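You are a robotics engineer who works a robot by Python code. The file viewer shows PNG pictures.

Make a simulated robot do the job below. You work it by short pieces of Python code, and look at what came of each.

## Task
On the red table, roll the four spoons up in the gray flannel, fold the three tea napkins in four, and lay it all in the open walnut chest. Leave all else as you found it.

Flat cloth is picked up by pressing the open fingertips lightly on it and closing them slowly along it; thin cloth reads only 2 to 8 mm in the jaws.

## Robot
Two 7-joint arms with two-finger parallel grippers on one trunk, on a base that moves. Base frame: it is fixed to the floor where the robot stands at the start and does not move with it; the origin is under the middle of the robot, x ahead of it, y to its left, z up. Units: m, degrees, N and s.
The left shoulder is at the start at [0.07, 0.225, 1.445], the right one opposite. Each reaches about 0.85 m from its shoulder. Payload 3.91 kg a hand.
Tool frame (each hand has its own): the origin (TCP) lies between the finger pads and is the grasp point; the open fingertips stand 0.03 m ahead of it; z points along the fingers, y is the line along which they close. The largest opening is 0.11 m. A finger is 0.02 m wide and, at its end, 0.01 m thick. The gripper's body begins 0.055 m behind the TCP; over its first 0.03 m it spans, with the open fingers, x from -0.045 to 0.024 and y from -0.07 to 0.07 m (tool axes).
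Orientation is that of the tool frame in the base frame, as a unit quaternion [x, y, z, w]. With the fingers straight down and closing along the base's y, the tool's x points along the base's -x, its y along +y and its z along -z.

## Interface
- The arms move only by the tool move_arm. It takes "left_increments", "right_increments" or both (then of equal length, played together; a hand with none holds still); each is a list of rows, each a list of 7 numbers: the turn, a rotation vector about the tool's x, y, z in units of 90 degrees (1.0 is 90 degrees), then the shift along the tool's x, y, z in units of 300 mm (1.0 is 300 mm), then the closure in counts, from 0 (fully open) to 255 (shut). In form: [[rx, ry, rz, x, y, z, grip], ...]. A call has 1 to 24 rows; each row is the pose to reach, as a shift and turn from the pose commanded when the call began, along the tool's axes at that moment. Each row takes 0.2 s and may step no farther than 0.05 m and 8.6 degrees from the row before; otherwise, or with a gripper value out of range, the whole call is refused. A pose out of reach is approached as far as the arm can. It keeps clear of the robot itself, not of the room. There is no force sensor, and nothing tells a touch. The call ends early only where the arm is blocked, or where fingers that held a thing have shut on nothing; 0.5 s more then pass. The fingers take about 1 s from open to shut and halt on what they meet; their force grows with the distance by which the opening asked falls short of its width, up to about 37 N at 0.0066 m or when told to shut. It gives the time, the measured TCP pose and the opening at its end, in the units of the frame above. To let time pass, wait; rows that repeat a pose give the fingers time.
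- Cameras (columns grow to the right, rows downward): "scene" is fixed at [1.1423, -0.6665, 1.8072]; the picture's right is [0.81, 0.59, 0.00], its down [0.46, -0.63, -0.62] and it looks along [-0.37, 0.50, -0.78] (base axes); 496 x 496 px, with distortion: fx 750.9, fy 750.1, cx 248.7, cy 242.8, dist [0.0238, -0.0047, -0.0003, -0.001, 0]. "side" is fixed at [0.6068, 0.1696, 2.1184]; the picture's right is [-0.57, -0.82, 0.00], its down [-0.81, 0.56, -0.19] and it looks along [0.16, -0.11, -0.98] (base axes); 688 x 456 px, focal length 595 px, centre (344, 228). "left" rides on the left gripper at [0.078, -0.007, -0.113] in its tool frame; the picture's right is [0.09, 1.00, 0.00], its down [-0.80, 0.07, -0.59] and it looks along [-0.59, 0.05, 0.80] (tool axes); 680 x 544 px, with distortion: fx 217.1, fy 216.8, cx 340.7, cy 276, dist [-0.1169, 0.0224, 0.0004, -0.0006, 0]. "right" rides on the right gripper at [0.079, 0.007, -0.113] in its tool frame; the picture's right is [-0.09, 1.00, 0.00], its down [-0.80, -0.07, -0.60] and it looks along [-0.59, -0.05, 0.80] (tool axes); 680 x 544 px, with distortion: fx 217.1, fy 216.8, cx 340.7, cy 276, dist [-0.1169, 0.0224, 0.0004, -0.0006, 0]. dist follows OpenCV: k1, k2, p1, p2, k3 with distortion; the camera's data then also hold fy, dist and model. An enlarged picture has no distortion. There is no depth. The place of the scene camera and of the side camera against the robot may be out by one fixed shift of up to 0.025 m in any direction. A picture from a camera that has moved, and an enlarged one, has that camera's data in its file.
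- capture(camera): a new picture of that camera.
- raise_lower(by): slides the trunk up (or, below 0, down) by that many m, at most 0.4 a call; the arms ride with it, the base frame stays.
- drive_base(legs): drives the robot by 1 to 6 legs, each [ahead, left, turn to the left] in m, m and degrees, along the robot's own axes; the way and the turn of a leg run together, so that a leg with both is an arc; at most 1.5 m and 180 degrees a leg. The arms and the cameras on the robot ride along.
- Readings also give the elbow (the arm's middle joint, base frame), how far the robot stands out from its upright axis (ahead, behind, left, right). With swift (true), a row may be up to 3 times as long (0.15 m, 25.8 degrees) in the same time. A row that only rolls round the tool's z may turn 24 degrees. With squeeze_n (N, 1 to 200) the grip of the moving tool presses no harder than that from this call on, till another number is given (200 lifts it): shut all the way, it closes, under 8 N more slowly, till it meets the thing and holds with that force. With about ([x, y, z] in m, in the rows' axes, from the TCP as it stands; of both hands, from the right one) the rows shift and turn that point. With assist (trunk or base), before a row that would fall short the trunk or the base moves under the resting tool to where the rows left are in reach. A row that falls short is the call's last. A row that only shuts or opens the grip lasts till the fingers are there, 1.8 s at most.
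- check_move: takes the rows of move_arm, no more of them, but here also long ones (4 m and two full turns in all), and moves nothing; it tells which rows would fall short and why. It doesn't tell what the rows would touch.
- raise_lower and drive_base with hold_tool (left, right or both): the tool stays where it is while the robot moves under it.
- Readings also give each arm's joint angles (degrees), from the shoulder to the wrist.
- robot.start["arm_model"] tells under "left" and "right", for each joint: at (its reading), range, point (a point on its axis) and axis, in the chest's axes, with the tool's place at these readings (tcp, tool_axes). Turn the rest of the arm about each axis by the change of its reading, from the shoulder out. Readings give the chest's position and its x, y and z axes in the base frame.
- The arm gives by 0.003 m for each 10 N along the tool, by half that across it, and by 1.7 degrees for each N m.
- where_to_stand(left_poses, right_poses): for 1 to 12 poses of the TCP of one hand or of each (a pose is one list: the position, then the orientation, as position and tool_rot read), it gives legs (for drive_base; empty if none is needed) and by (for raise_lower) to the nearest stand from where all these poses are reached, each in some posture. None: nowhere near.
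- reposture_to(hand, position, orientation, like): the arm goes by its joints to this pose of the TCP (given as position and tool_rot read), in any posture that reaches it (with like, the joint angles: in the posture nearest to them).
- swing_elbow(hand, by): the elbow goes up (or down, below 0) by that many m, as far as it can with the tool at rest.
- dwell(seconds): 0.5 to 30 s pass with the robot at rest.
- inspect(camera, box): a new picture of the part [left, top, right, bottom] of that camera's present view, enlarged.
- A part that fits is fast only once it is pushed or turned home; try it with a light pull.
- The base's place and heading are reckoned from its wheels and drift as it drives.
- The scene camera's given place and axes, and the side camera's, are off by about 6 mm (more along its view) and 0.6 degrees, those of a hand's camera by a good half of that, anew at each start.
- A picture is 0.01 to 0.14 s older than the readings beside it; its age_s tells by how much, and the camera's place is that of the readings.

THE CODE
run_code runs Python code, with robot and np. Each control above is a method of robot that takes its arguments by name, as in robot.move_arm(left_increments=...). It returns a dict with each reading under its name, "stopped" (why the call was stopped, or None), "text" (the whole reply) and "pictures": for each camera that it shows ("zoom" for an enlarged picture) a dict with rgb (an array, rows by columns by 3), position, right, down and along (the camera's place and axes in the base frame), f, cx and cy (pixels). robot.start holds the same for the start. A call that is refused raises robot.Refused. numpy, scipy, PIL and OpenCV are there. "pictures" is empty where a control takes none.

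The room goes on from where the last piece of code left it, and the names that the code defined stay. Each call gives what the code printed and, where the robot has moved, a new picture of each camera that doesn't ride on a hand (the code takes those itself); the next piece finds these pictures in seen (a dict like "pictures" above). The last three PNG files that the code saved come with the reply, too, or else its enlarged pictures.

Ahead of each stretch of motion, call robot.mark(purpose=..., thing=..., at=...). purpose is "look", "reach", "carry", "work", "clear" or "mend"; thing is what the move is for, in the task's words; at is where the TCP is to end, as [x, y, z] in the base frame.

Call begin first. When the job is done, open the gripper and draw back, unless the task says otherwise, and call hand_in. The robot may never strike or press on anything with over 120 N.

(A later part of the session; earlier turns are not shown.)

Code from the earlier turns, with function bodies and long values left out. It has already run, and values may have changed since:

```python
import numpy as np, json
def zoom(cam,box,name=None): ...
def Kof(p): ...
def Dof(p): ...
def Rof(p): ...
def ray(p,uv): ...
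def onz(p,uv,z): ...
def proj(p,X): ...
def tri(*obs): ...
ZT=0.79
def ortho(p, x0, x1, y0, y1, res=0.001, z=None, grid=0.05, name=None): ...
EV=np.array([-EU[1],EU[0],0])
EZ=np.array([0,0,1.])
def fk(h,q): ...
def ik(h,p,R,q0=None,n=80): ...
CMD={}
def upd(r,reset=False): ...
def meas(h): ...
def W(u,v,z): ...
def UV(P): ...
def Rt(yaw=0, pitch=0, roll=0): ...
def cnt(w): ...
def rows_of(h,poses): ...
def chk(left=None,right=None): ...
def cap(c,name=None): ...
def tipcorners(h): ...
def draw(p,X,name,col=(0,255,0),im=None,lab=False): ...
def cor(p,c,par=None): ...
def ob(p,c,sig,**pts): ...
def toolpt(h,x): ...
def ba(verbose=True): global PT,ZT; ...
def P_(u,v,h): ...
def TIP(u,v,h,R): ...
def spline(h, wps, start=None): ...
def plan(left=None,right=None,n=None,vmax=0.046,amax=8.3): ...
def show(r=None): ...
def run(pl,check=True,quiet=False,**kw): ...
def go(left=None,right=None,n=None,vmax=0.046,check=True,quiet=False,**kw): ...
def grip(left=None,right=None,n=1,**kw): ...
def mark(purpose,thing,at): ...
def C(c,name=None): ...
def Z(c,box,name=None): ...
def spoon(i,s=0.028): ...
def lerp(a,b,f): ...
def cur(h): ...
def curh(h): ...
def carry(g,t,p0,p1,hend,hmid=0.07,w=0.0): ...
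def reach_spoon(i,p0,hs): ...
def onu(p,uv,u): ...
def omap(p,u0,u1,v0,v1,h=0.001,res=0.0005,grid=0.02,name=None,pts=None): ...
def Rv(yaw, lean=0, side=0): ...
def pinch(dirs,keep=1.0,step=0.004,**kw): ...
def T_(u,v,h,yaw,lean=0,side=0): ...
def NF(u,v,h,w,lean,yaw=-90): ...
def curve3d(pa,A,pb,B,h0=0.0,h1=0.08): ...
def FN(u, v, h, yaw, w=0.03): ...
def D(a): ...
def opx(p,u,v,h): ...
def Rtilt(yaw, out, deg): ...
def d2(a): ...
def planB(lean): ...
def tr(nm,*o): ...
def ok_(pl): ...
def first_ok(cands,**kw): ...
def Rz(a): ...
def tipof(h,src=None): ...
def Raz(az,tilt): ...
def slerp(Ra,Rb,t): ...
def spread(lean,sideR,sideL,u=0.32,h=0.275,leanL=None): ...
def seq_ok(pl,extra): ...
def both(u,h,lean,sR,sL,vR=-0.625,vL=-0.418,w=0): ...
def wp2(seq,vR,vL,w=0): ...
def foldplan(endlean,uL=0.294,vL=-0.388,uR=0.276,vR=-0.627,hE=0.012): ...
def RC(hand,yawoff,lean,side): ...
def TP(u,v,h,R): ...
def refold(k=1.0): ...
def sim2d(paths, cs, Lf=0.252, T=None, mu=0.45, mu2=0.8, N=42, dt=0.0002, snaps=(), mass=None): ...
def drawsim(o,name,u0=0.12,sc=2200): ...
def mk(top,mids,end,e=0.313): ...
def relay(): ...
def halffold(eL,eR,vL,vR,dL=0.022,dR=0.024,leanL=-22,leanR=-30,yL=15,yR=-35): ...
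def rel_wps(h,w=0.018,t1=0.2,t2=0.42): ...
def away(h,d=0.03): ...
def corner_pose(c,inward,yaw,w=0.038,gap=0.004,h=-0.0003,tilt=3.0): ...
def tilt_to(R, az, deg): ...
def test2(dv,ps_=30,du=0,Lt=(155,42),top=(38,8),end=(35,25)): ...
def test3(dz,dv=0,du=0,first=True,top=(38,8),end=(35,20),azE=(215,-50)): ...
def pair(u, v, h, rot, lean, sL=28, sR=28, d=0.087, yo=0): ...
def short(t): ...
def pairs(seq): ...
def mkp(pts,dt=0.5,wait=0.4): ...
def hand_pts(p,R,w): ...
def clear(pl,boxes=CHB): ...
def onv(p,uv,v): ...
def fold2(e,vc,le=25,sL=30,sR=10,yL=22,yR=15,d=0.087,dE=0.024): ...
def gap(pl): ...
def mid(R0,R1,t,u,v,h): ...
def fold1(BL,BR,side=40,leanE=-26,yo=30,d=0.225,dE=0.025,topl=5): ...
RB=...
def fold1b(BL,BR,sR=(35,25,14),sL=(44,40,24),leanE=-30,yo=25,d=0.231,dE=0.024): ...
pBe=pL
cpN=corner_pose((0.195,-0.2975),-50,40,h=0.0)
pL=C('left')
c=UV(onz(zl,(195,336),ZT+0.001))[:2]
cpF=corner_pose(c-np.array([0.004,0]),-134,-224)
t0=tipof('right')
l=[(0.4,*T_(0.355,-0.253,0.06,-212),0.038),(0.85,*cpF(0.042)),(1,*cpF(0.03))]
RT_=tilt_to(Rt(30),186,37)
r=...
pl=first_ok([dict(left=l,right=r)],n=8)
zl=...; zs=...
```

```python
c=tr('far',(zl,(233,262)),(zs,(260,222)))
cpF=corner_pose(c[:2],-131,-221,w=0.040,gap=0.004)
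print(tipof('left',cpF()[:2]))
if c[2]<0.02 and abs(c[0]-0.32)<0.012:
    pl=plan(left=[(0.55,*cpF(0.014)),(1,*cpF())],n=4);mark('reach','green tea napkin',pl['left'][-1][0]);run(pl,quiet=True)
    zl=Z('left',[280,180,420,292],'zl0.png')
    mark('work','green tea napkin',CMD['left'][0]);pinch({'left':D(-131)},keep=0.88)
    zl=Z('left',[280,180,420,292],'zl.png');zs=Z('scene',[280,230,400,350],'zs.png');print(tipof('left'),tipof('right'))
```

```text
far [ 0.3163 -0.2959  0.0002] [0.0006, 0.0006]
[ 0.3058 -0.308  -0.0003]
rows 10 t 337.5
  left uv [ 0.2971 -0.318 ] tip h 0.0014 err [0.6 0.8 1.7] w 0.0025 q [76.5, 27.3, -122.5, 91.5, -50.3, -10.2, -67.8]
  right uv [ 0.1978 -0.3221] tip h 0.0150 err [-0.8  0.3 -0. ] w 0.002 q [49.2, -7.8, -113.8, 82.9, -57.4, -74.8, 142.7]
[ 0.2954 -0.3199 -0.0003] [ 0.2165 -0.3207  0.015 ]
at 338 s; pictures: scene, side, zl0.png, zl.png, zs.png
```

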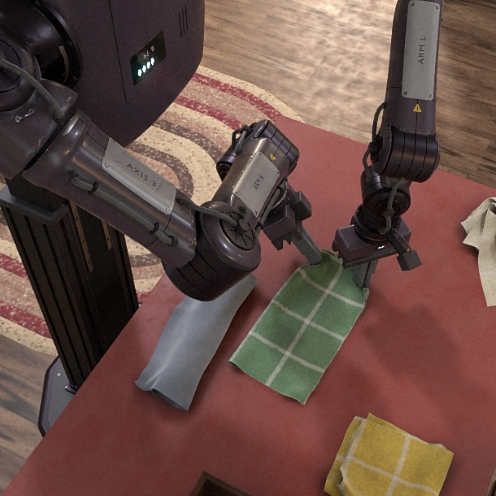

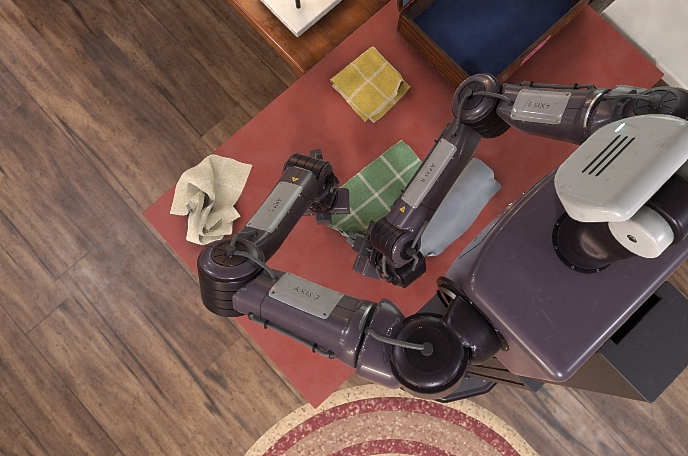

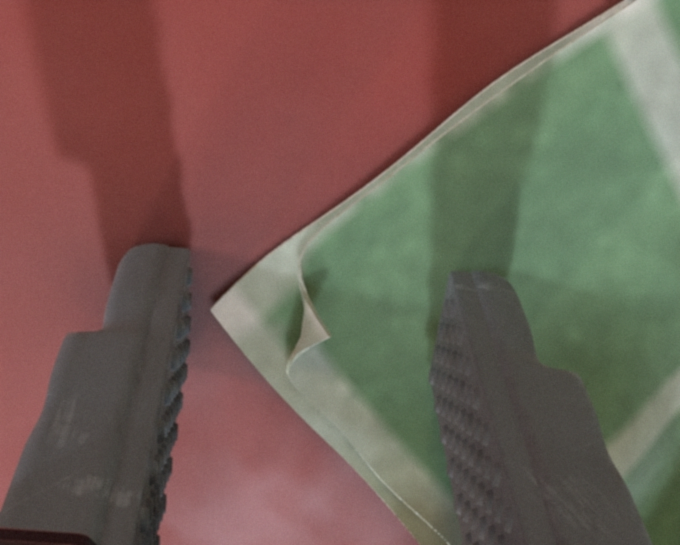

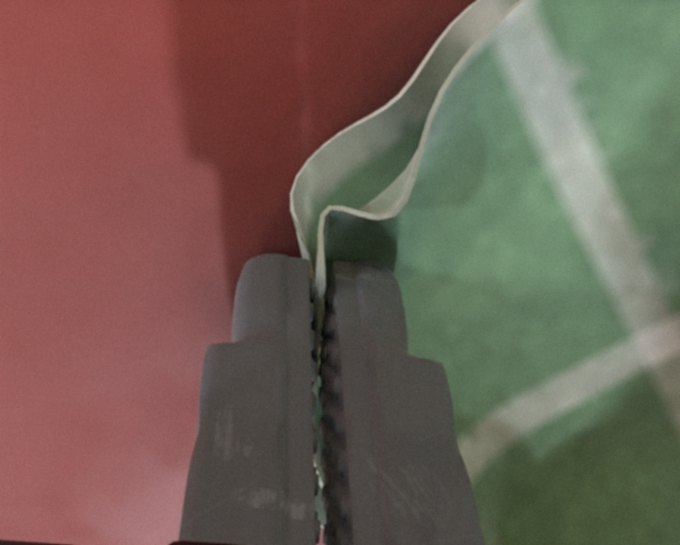

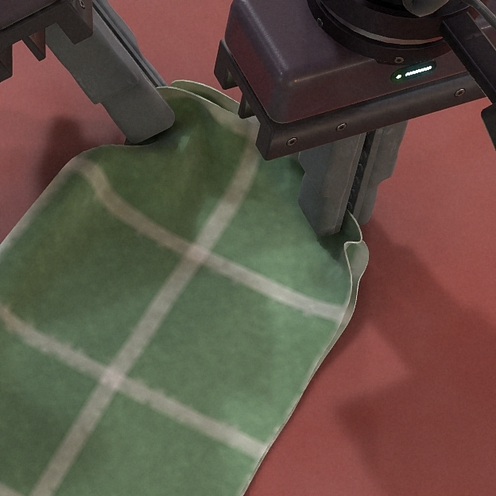

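```python
V3=-0.433
seq=[(0.25,pair(0.262,-0.355,0.085,-74,0,10,38,d=0.085)),(0.5,pair(0.28,-0.40,0.16,-50,8,20,36,d=0.087)),(0.76,pair(0.31,-0.425,0.23,-22,18,28,33,d=0.088)),(1,pair(0.335,V3,0.268,0,24,32,32,d=0.088))]
pl=first_ok([pairs(seq)],n=14)
if pl:
    print(gap(pl).min(),clear(pl,RB))
    mark('work','green tea napkin',pl['right'][-1][0]);run(pl)
    pL=C('left','l.png');pR=C('right','r.png');ps=C('scene')
```

```text
0 34 OK
0.011 {('left', 'table'): (0.0054, 0), ('right', 'roll'): (0.0235, 0), ('right', 'table'): (0.0121, 0)}
rows 34 t 346.4
  left uv [ 0.3247 -0.3739] tip h 0.2688 err [ 0.1 -0.8  0.8] w 0.0025 q [71.9, 60.5, -80.9, 129.9, -50.2, -16.3, 51.8]
  right uv [ 0.3248 -0.4936] tip h 0.2683 err [ 0.2 -0.7  0.3] w 0.002 q [103.1, 53.9, -115.9, 129.9, -34.7, -13.5, 60.6]
at 347 s; pictures: scene, side, l.png, r.png
```

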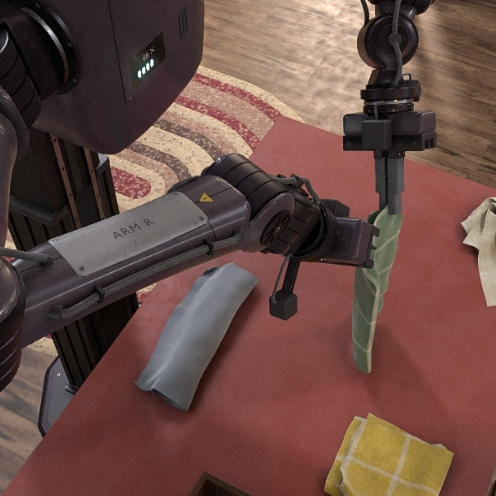

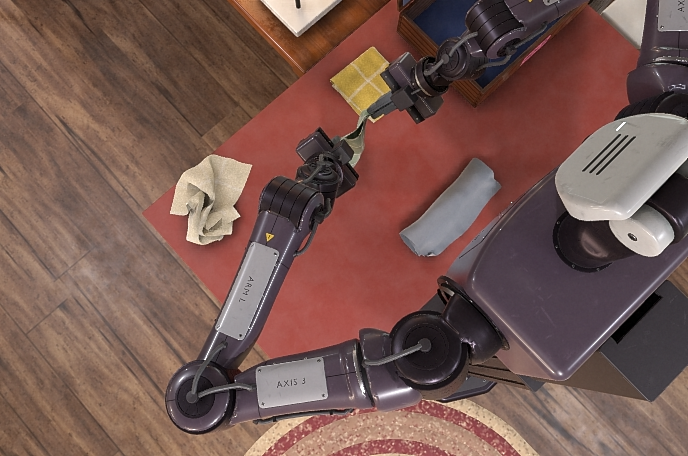

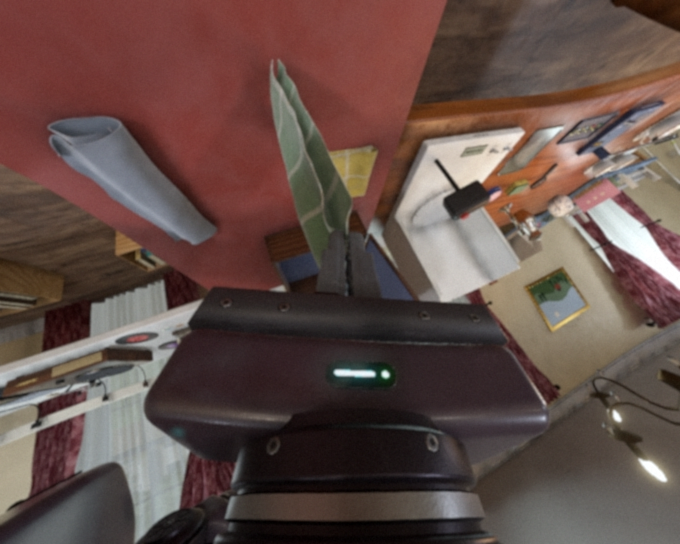

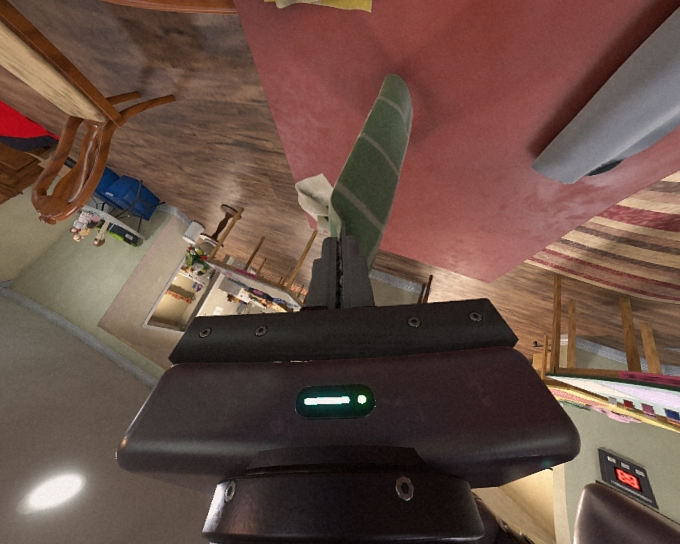

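```python
rows=[(0.345,0.258),(0.384,0.246),(0.425,0.234),(0.455,0.214),(0.475,0.189),(0.491,0.162),(0.502,0.137),(0.508,0.118)]
P=[pair(u,V3,h,0,24,32,32,d=0.088) for u,h in rows];pl=dict(left=[p[0] for p in P],right=[p[1] for p in P]);print(ok_(pl),clear(pl),clear(pl,RB))
mark('work','green tea napkin',pl['right'][-1][0]);run(pl)
pL=C('left','l.png');pR=C('right','r.png');ps=C('scene');pd=C('side');zs=Z('scene',[356,290,496,430],'zs.png')
```

```text
OK {} {}
rows 8 t 350.2
  left uv [ 0.4976 -0.3732] tip h 0.1183 err [-0.  -0.1  0.3] w 0.0025 q [63.9, 36.6, -87.6, 78.5, -35.0, -2.6, 24.8]
  right uv [ 0.4974 -0.4934] tip h 0.1179 err [-0.2 -0.6 -0.1] w 0.002 q [83.1, 30.4, -119.2, 79.7, -17.5, 3.6, 44.8]
at 350 s; pictures: scene, side, l.png, r.png, zs.png
```

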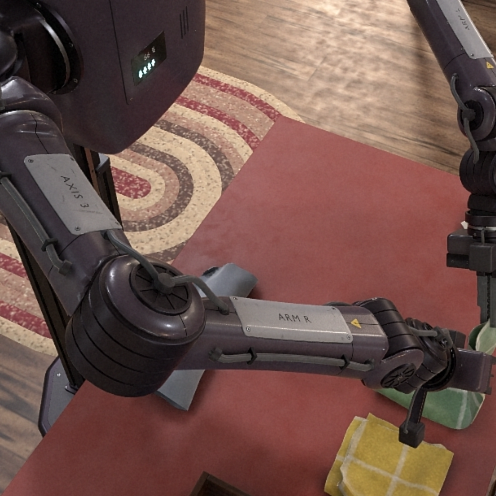

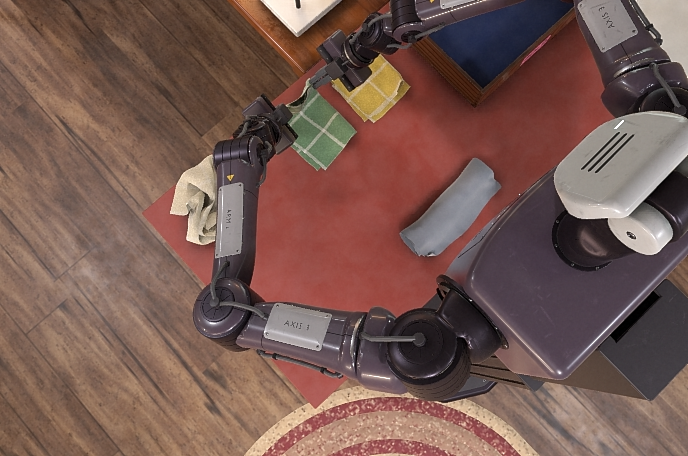

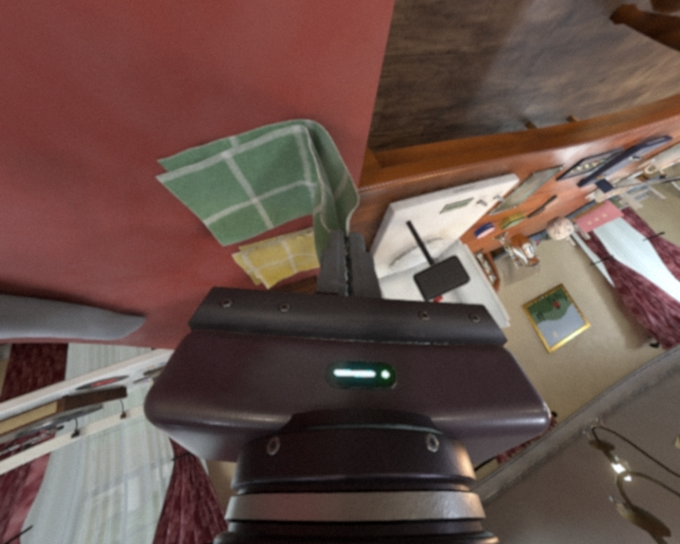

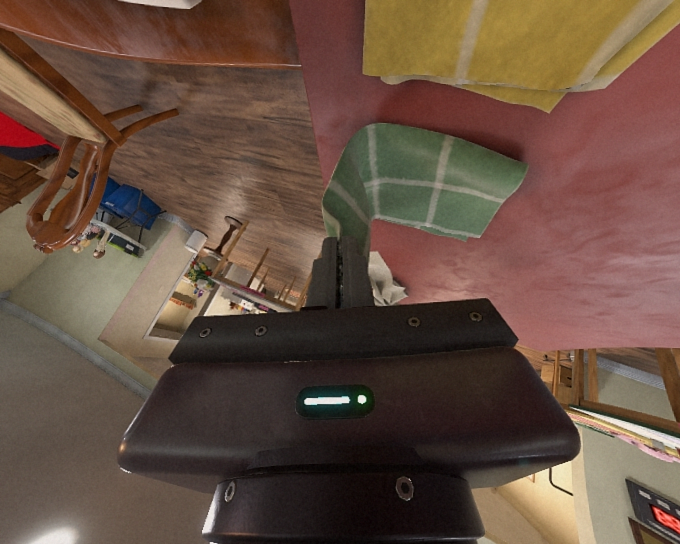

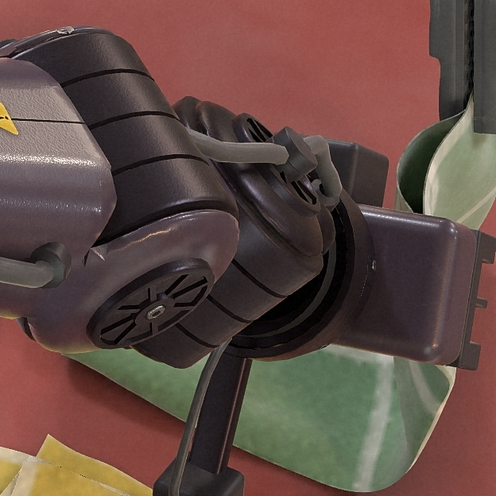

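```python
A1=tr('low',(pL,(157,160)),(pd,(317,170.5)));A2=tr('up',(pL,(156,178)),(pd,(325,170)),(pR,(480,238)));A3=tr('spine',(pL,(222,245)),(pd,(356.5,131)),(pR,(527,165)))
zd=Z('side',[270,70,370,180],'zd.png');a=omap(zd,0.35,0.56,-0.54,-0.33,h=0.002,res=0.0004,name='m.png')
```

```text
low [ 0.3862 -0.3698  0.0015] [0.0009, 0.0009]
up [ 0.3743 -0.3851  0.0014] [0.0003, 0.0008, 0.001]
spine [ 0.3897 -0.5     0.011 ] [0.004, 0.0029, 0.0015]
at 350 s; pictures: zd.png, m.png
```

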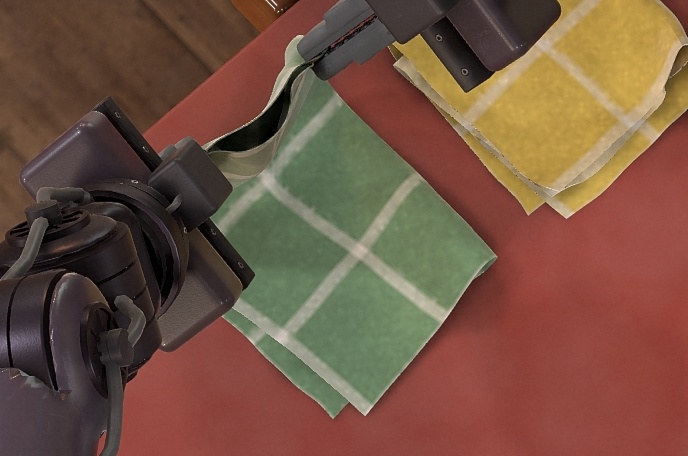

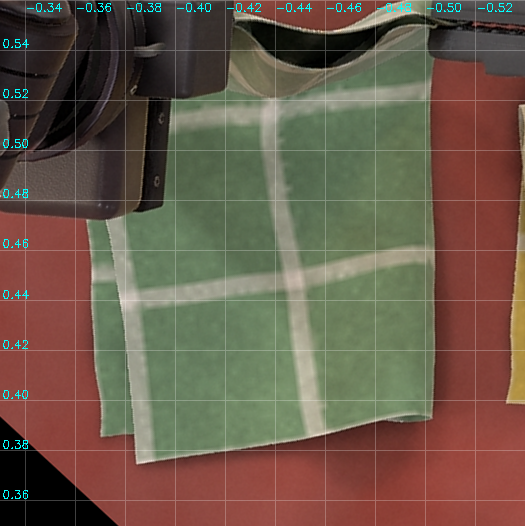

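```python
def fold2(eL,eR,vc,le=32,sL=24,sR=18,yL=25,yR=25,d=0.088,dE=0.017,s0=32):
    a=tipof('left');b=tipof('right');v0=(a[1]+b[1])/2;e=(eL+eR)/2;rot=np.degrees(np.arctan2(eR-eL,0.13))
    S=[(0.18,0.118,0.102,0.15),(0.38,0.099,0.077,0.38),(0.6,0.07,0.047,0.62),(0.82,0.04,0.026,0.87),(1,dE,0.015,1)]
    l=[];r=[]
    for t,x,h,g in S:
        v=lerp(v0,vc,g);o=d2(90+rot*g)*d/2
        l.append((t,*TP(e+x+o[0],v+o[1],h,RC('left',(rot-yL)*g,lerp(24,le,g),-lerp(s0,sL,g))),0))
        r.append((t,*TP(e+x-o[0],v-o[1],h,RC('right',(rot+yR)*g,lerp(24,le,g),lerp(s0,sR,g))),0))
    return dict(left=l,right=r)
pl=first_ok([fold2(0.380,0.390,-0.436)],n=11);c=clear(pl,RB);print(c,clear(pl),gap(pl).min())
if min(v[0] for k,v in c.items() if k[1]!='table')>0.006:
    mark('work','green tea napkin',pl['right'][-1][0]);run(pl)
    pL=C('left','l.png');pR=C('right','r.png');zd=Z('side',[270,70,370,180],'zd.png')
```

```text
0 11 OK
{('left', 'table'): (0.0063, 10), ('left', 'beige'): (0.0338, 9), ('right', 'yellow'): (0.013, 10), ('right', 'table'): (0.0071, 10)} {} 0.06
rows 11 t 352.9
  left uv [ 0.3898 -0.3753] tip h 0.0156 err [0.4 0.4 0.6] w 0.0025 q [54.1, 40.5, -98.9, 85.6, -17.7, -6.2, 2.3]
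  right uv [ 0.3958 -0.4956] tip h 0.0150 err [-0.9 -0.4 -0. ] w 0.002 q [72.3, 31.4, -124.8, 84.4, -8.5, -4.3, 13.4]
at 353 s; pictures: scene, side, l.png, r.png, zd.png
```

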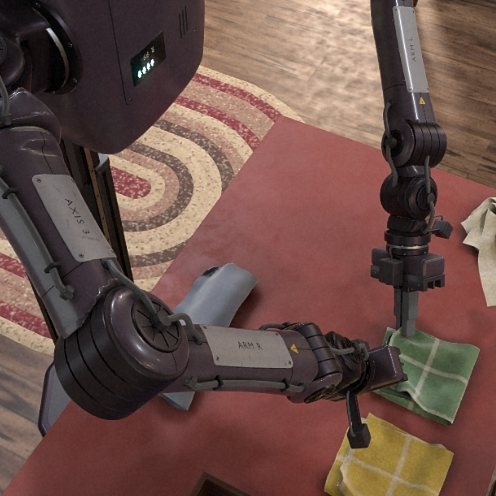

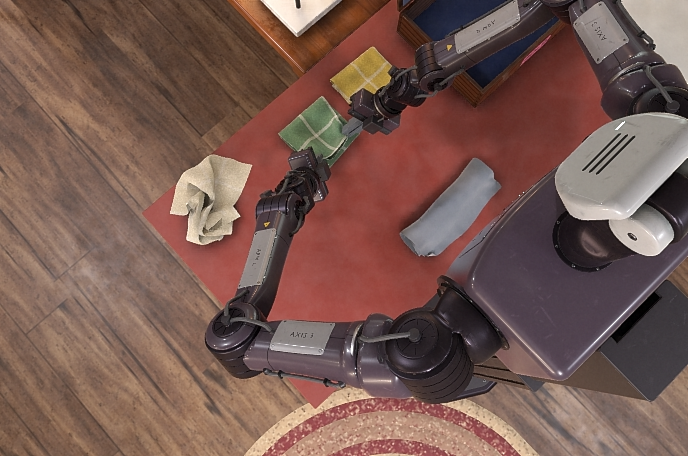

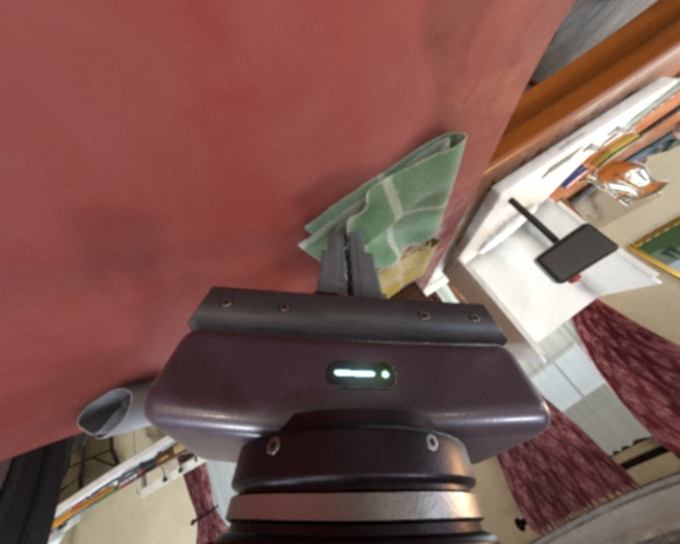

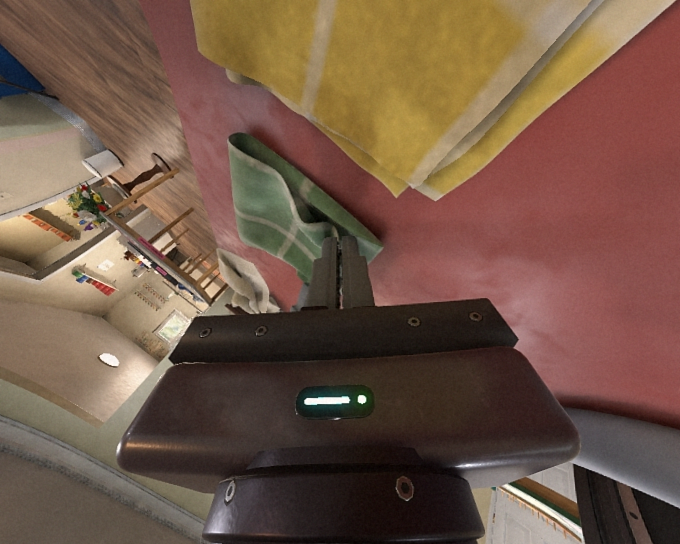

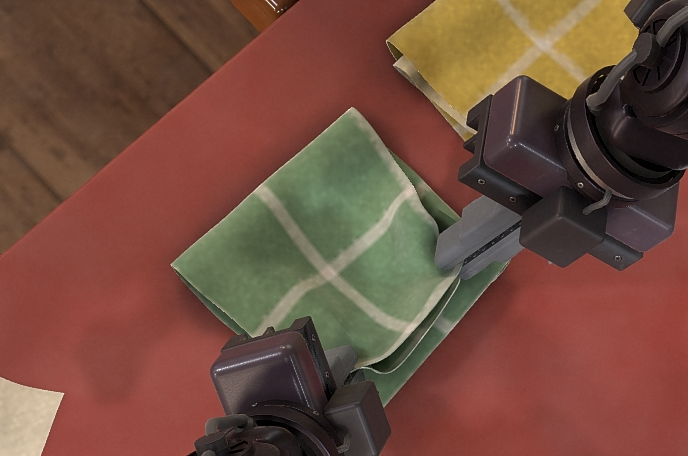

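```python
mark('clear','green tea napkin',CMD['right'][0])
run({h:[(CMD[h][0]+EZ*0.002,CMD[h][1],0.016)] for h in('left','right')},quiet=True)
l=[(0.4,*away('left',0.032),0.02),(1,*T_(0.33,-0.33,0.08,-105,15,-10),0.036)]
r=[(0.4,*away('right',0.032),0.02),(1,*T_(0.335,-0.525,0.085,118,15,8),0.036)]
pl=first_ok([dict(left=l,right=r)],n=7);print(clear(pl),clear(pl,RB))
run(pl)
zd=Z('side',[270,70,370,180],'zd.png');zb=Z('side',[160,145,260,255],'zb.png');pL=C('left','l.png')
```

```text
0 7 OK
{} {('left', 'beige'): (0.0443, 0), ('left', 'table'): (0.0106, 0), ('right', 'yellow'): (0.0033, 1), ('right', 'table'): (0.0116, 0)}
rows 7 t 355.5
  left uv [ 0.3228 -0.3243] tip h 0.0803 err [0.4 0.5 0.3] w 0.036 q [64.0, 46.5, -96.6, 109.3, -51.9, -31.7, 34.2]
  right uv [ 0.3266 -0.5296] tip h 0.0850 err [-0.6 -0.5 -0. ] w 0.0357 q [85.6, 32.7, -121.3, 108.3, -45.3, -25.6, 39.3]
at 355 s; pictures: scene, side, zd.png, zb.png, l.png
```

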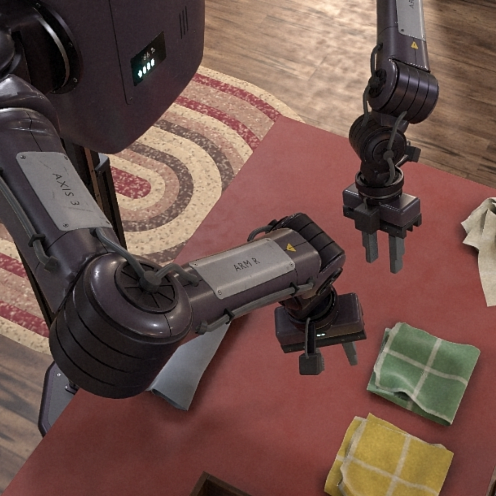

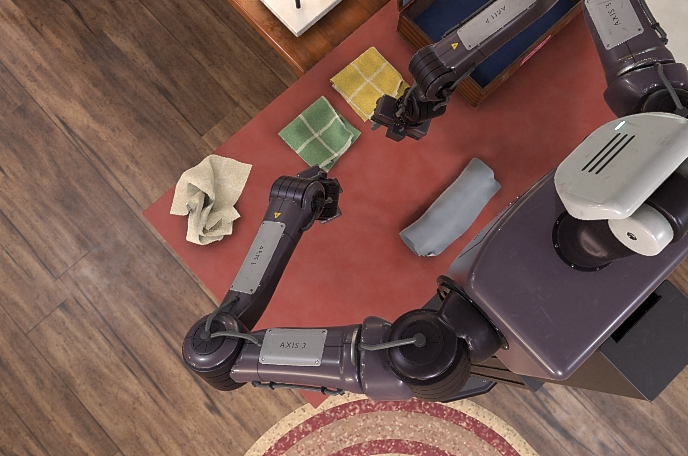

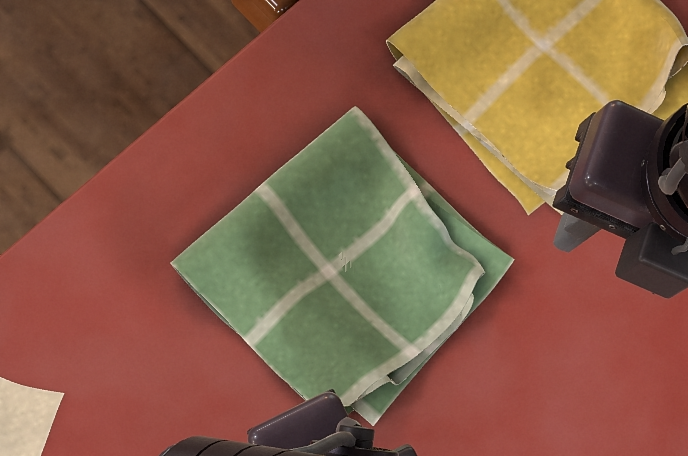

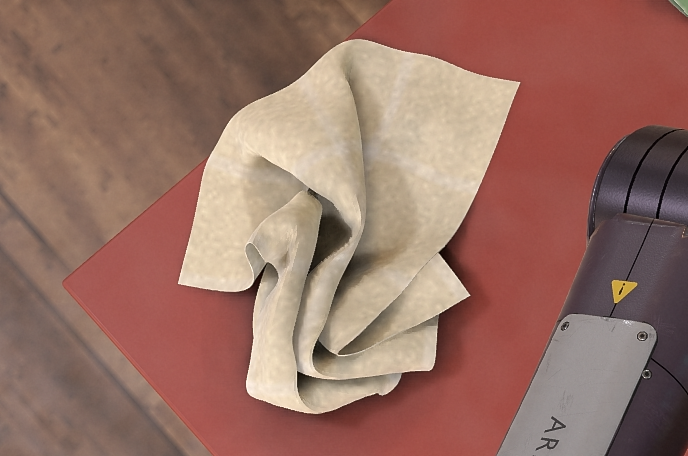

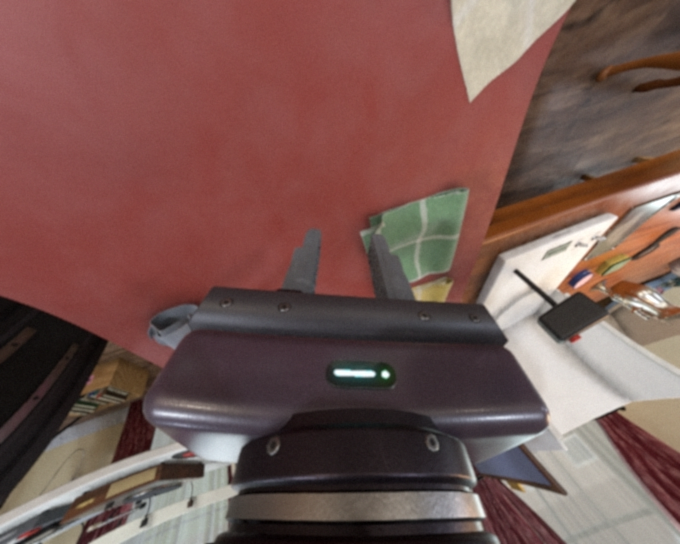

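```python
c=tr('B1',(zb,(520,82)),(pL,(470,101)),(pBe,(329,37)))
cp=corner_pose(c[:2],72,-18,w=0.040,gap=0.005,h=-0.0006,tilt=2.0)
l=[(0.45,*T_(0.43,-0.285,0.065,-58,8,-3),0.04),(0.85,*cp(0.03)),(1,*cp(0.02))]
pl=first_ok([dict(left=l)],n=10)
Rh=Rz(30)@Rv(-90,40,0)
print(seq_ok(pl,dict(left=[cp(),(*TP(0.46,-0.25,0.13,slerp(cp()[1],Rh,0.4)),0),(*TP(0.39,-0.28,0.26,slerp(cp()[1],Rh,0.75)),0),(*TP(0.34,-0.32,0.355,Rh),0)])))
mark('reach','beige tea napkin',pl['left'][-1][0]);run(pl)
pL=C('left','l.png');a=omap(pL,0.45,0.55,-0.31,-0.21,h=0.001,res=0.00025,pts=[c[:2]],name='m.png')
```

```text
B1 [ 0.4983 -0.2689 -0.0002] [0.0013, 0.0008, 0.0008]
0 17 OK
every row is in reach
rows 17 t 359.4
  left uv [ 0.5056 -0.256 ] tip h 0.0195 err [ 3.1  0.  -0.5] w 0.039 q [65.1, 7.8, -82.2, 21.9, -67.6, -14.8, 81.8]
  right uv [ 0.3265 -0.5297] tip h 0.0848 err [-0.7 -0.6 -0.2] w 0.0357 q [85.5, 32.7, -121.3, 108.4, -45.3, -25.6, 39.3]
at 359 s; pictures: scene, side, l.png, m.png
```

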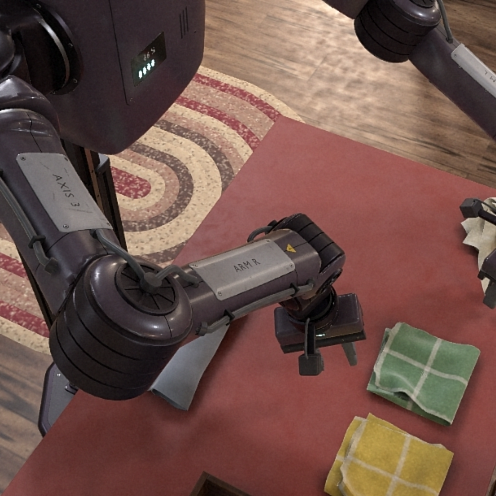

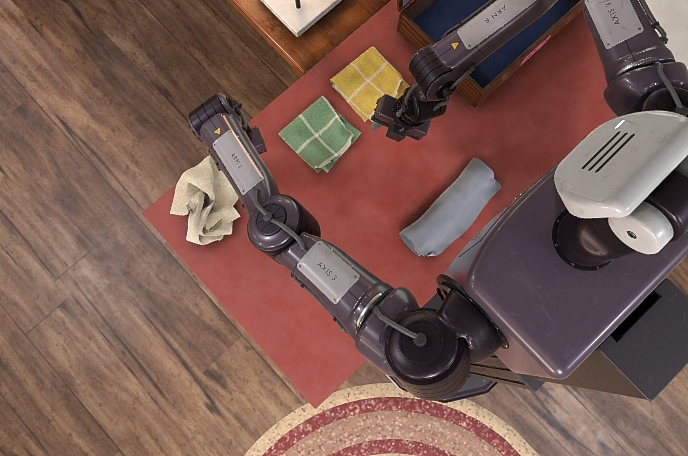

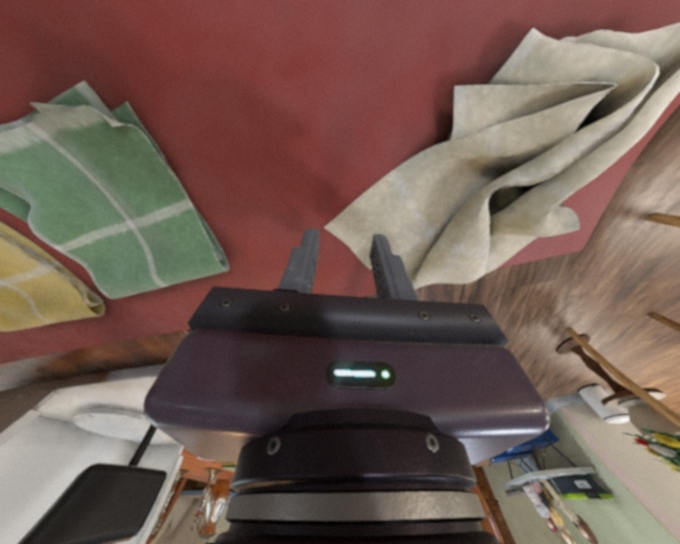

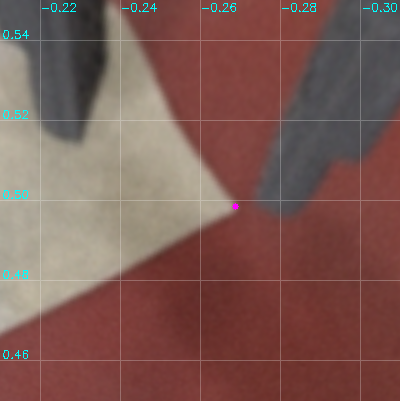

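```python
cp=corner_pose((0.4965,-0.269),73,-17,w=0.040,gap=0.005,h=-0.0005,tilt=2.0)
pl=first_ok([dict(left=[(0.6,*cp(0.007)),(1,*cp())])],n=3);ok=run(pl)
e=meas('left')[0]-CMD['left'][0]
if ok and np.abs(e).max()<0.004:
    mark('work','beige tea napkin',CMD['left'][0]);pinch({'left':D(73)},keep=0.85)
zl=Z('left',[280,160,420,292],'zl.png')
```

```text
0 3 OK
rows 3 t 360.3
  left uv [ 0.5063 -0.2563] tip h 0.0010 err [5.7 0.2 1.5] w 0.039 q [64.2, 0.3, -81.3, 6.8, -63.7, -12.4, 75.2]
  right uv [ 0.3263 -0.5299] tip h 0.0850 err [-0.9 -0.8 -0. ] w 0.0357 q [85.5, 32.7, -121.3, 108.4, -45.2, -25.6, 39.3]
at 360 s; pictures: scene, side, zl.png
```

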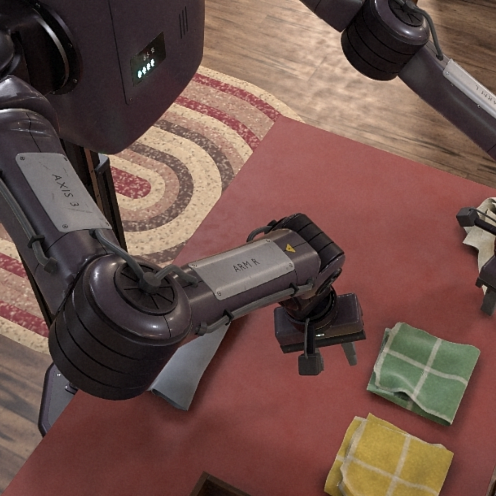

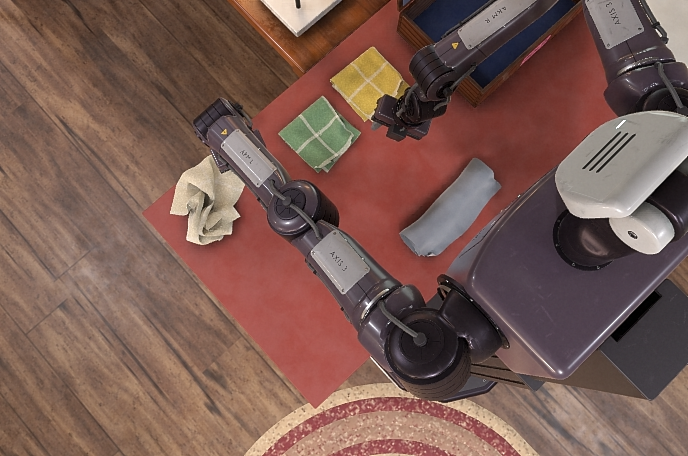

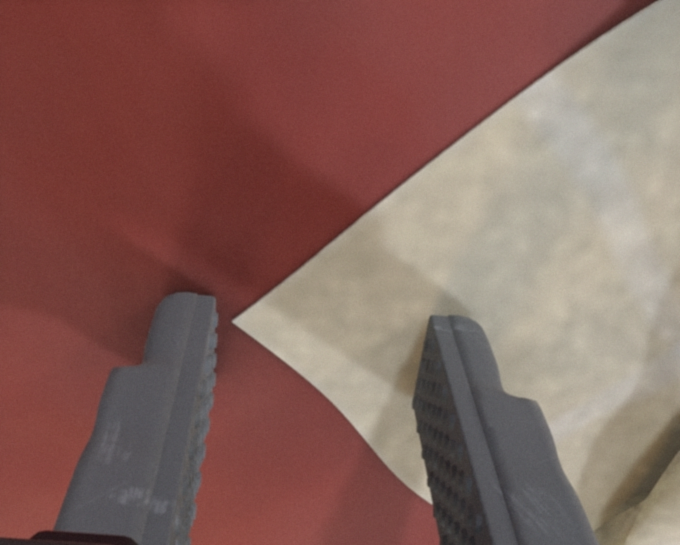

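```python
mark('work','beige tea napkin',CMD['left'][0]);pinch({'left':D(85)},keep=0.85)
zl=Z('left',[280,160,420,292],'zl.png')
```

```text
rows 10 t 362.8
  left uv [ 0.5048 -0.2422] tip h 0.0011 err [ 3.2 -1.4  1.6] w 0.0018 q [59.8, 7.2, -59.3, 15.2, -62.6, -31.8, 65.0]
  right uv [ 0.3262 -0.53  ] tip h 0.0849 err [-1.  -1.  -0.1] w 0.0357 q [85.4, 32.6, -121.4, 108.2, -45.1, -25.6, 39.2]
at 363 s; pictures: scene, side, zl.png
```

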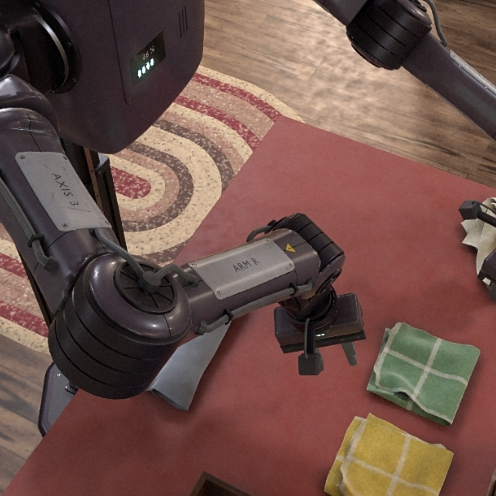

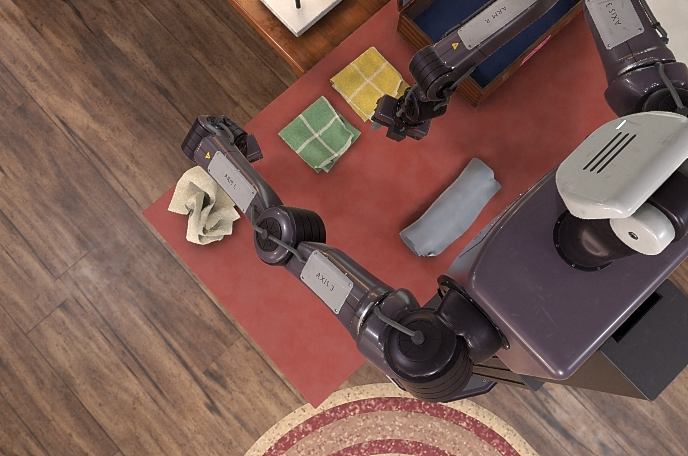

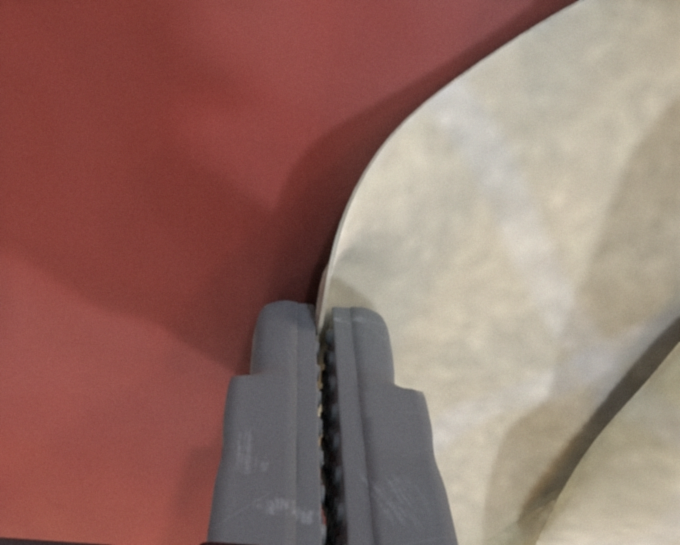

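```python
R0_=CMD['left'][1].copy()
l=[(0.16,*TP(0.485,-0.24,0.045,slerp(R0_,Rh,0.12)),0),(0.42,*TP(0.44,-0.25,0.14,slerp(R0_,Rh,0.42)),0),(0.72,*TP(0.38,-0.28,0.265,slerp(R0_,Rh,0.78)),0),(1,*TP(0.335,-0.32,0.358,Rh),0)]
pl=first_ok([dict(left=l)],n=14)
if pl:
    mark('work','beige tea napkin',pl['left'][-1][0]);run(pl)
    pL=C('left','l.png');pR=C('right','r.png');ps=C('scene');pd=C('side');zs=Z('scene',[300,100,496,330],'zs.png')
```

```text
0 14 OK
rows 14 t 366.6
  left uv [ 0.3169 -0.3297] tip h 0.3584 err [-1.3 -0.3  0.5] w 0.0018 q [137.5, 8.8, -118.7, 130.7, -78.6, 0.6, 142.6]
  right uv [ 0.3262 -0.53  ] tip h 0.0849 err [-1.  -1.  -0.1] w 0.0357 q [85.3, 32.6, -121.2, 108.1, -45.2, -25.5, 39.1]
at 368 s; pictures: scene, side, l.png, r.png, zs.png
```

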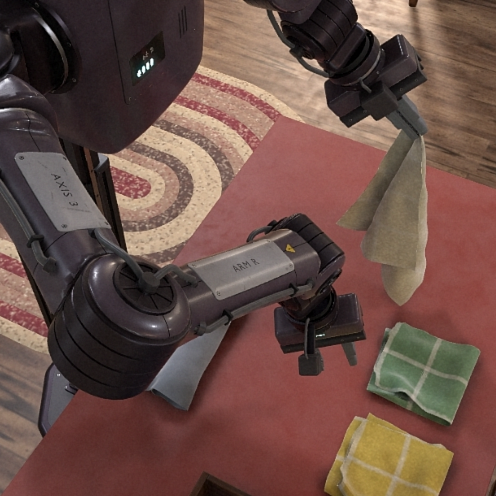

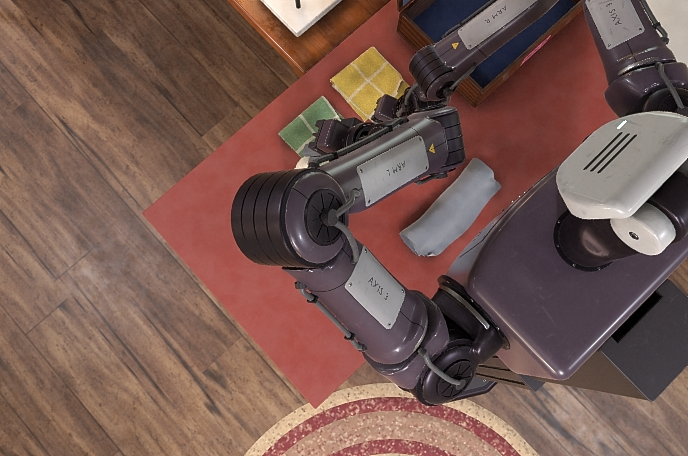

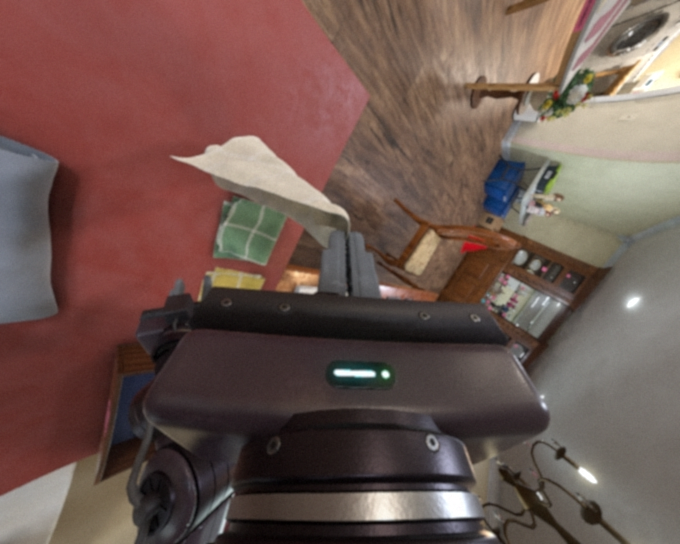

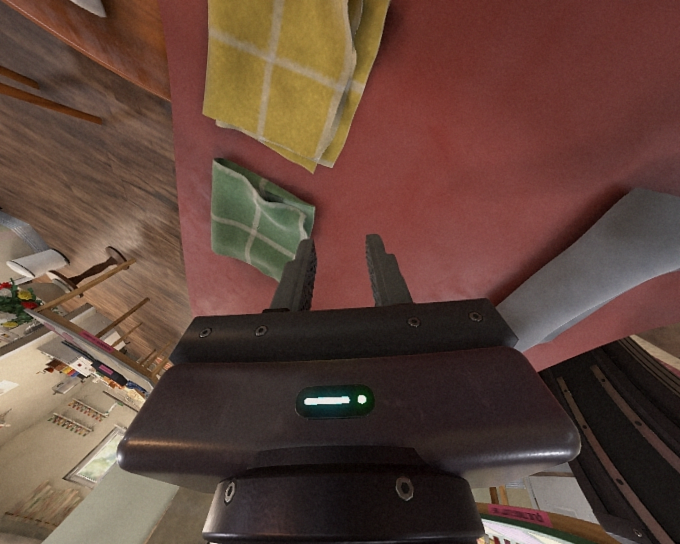

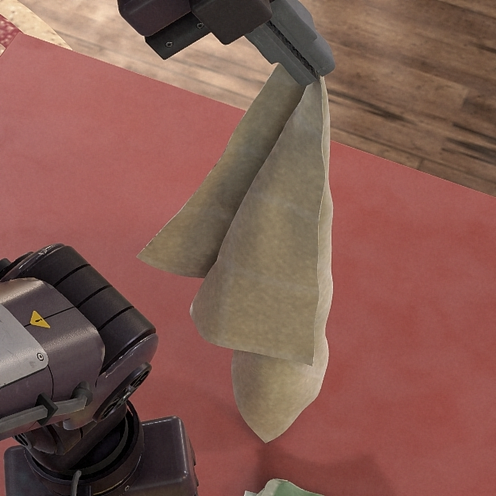

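```python
tr('B2',(zs,(136,257)),(pL,(170,156)))
for h in(0.09,0.105,0.12): print('B3',UV(onz(zs,(313,365),ZT+h)))
Rh2=Rz(-85)@Rh;RG=Raz(85,58)
l=[(1,*TP(0.30,-0.315,0.36,Rh2),0)]
r=[(1,*TP(0.285,-0.47,0.125,RG),0.026)]
pl=first_ok([dict(left=l,right=r)],n=11)
if pl:
    print(clear(pl,RB),clear(pl))
    mark('reach','beige tea napkin',pl['right'][-1][0]);run(pl)
    pL=C('left','l.png');pR=C('right','r.png');ps=C('scene');pd=C('side');zs=Z('scene',[280,100,476,330],'zs.png')
```

```text
B2 [ 0.2428 -0.33    0.1439] [0.0012, 0.0012]
B3 [ 0.3806 -0.3207  0.8899]
B3 [ 0.382  -0.3324  0.9049]
B3 [ 0.3834 -0.3441  0.9199]
0 14 left hand would fall short: row 7, 8, 9, 10, 11, 12, 13, 14 (row 7: joint 4, 5 at its end (1 is at the shoulder); short by 0.006 m and 10.0 degrees; a
at 371 s; pictures: scene, side
```

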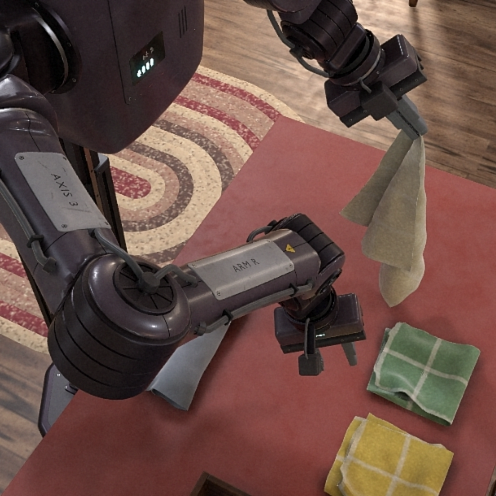

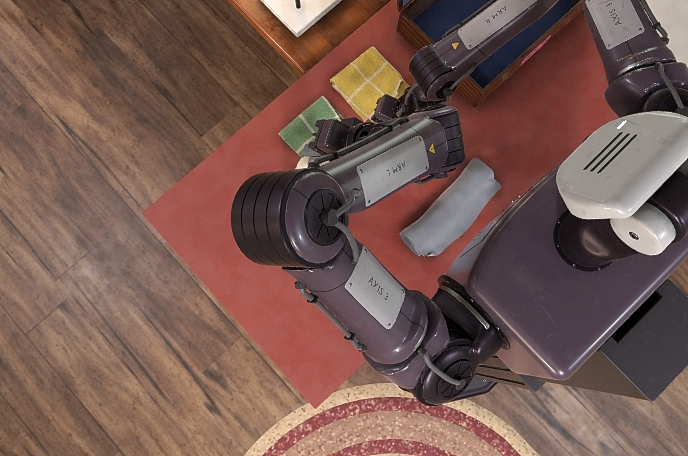

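```python
r=[(1,*TP(0.30,-0.48,0.13,RG),0.026)]
for (u,v,h,a,ln) in[(0.33,-0.32,0.365,-85,40),(0.345,-0.31,0.365,-85,40),(0.36,-0.29,0.365,-85,40),(0.33,-0.32,0.365,-85,30),(0.345,-0.31,0.365,-70,40),(0.38,-0.28,0.36,-85,45)]:
    R2=Rz(30+a)@Rv(-90,ln,0);p_=plan(left=[(1,*TP(u,v,h,R2),0)],right=r,n=11);print(u,v,h,a,ln,ok_(p_))
```

```text
0.33 -0.32 0.365 -85 40 OK
0.345 -0.31 0.365 -85 40 OK
0.36 -0.29 0.365 -85 40 OK
0.33 -0.32 0.365 -85 30 OK
0.345 -0.31 0.365 -70 40 OK
0.38 -0.28 0.36 -85 45 OK
at 371 s; pictures: scene, side
```

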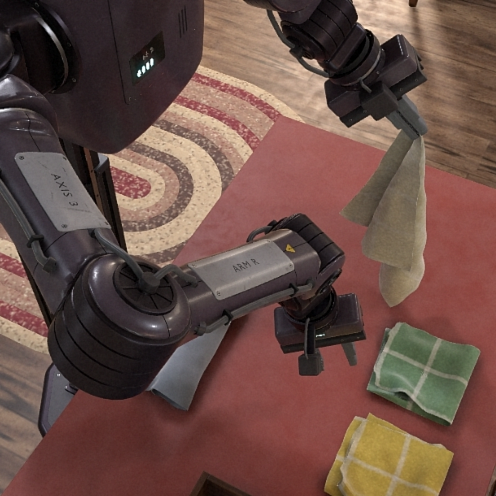

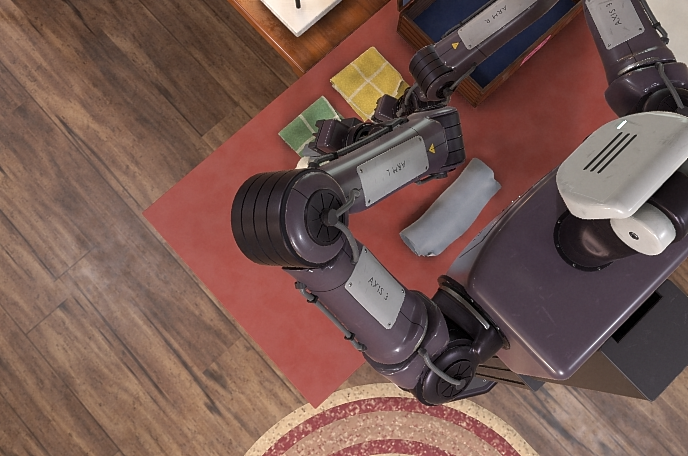

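```python
R2=Rz(-55)@Rv(-90,40,0)
r=[(1,*TP(0.315,-0.465,0.13,RG),0.026)]
pl=first_ok([dict(left=[(1,*TP(0.33,-0.315,0.365,R2),0)],right=r)],n=13)
if pl:
    print(clear(pl,RB),clear(pl))
    mark('reach','beige tea napkin',pl['right'][-1][0]);run(pl)
```

```text
0 14 OK
{} {}
rows 14 t 374.5
  left uv [ 0.3187 -0.2996] tip h 0.3653 err [-0.2 -0.4  0.3] w 0.0018 q [117.3, 76.9, -108.3, 137.0, -51.1, 4.9, 9.6]
  right uv [ 0.3119 -0.4911] tip h 0.1299 err [-0.8 -0.9 -0. ] w 0.0257 q [65.3, 53.5, -108.9, 103.1, -11.4, 17.6, 47.6]
at 375 s; pictures: scene, side
```

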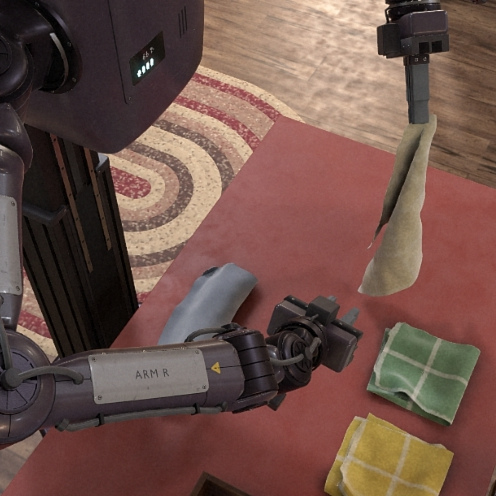

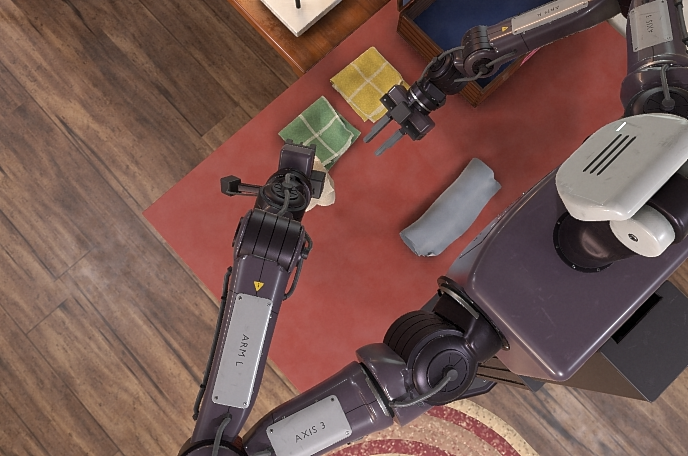

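```python
pL=C('left','l.png');pR=C('right','r.png');ps=C('scene');pd=C('side');zs=Z('scene',[280,100,476,330],'zs.png')
```

```text
at 376 s; pictures: l.png, r.png, zs.png
```

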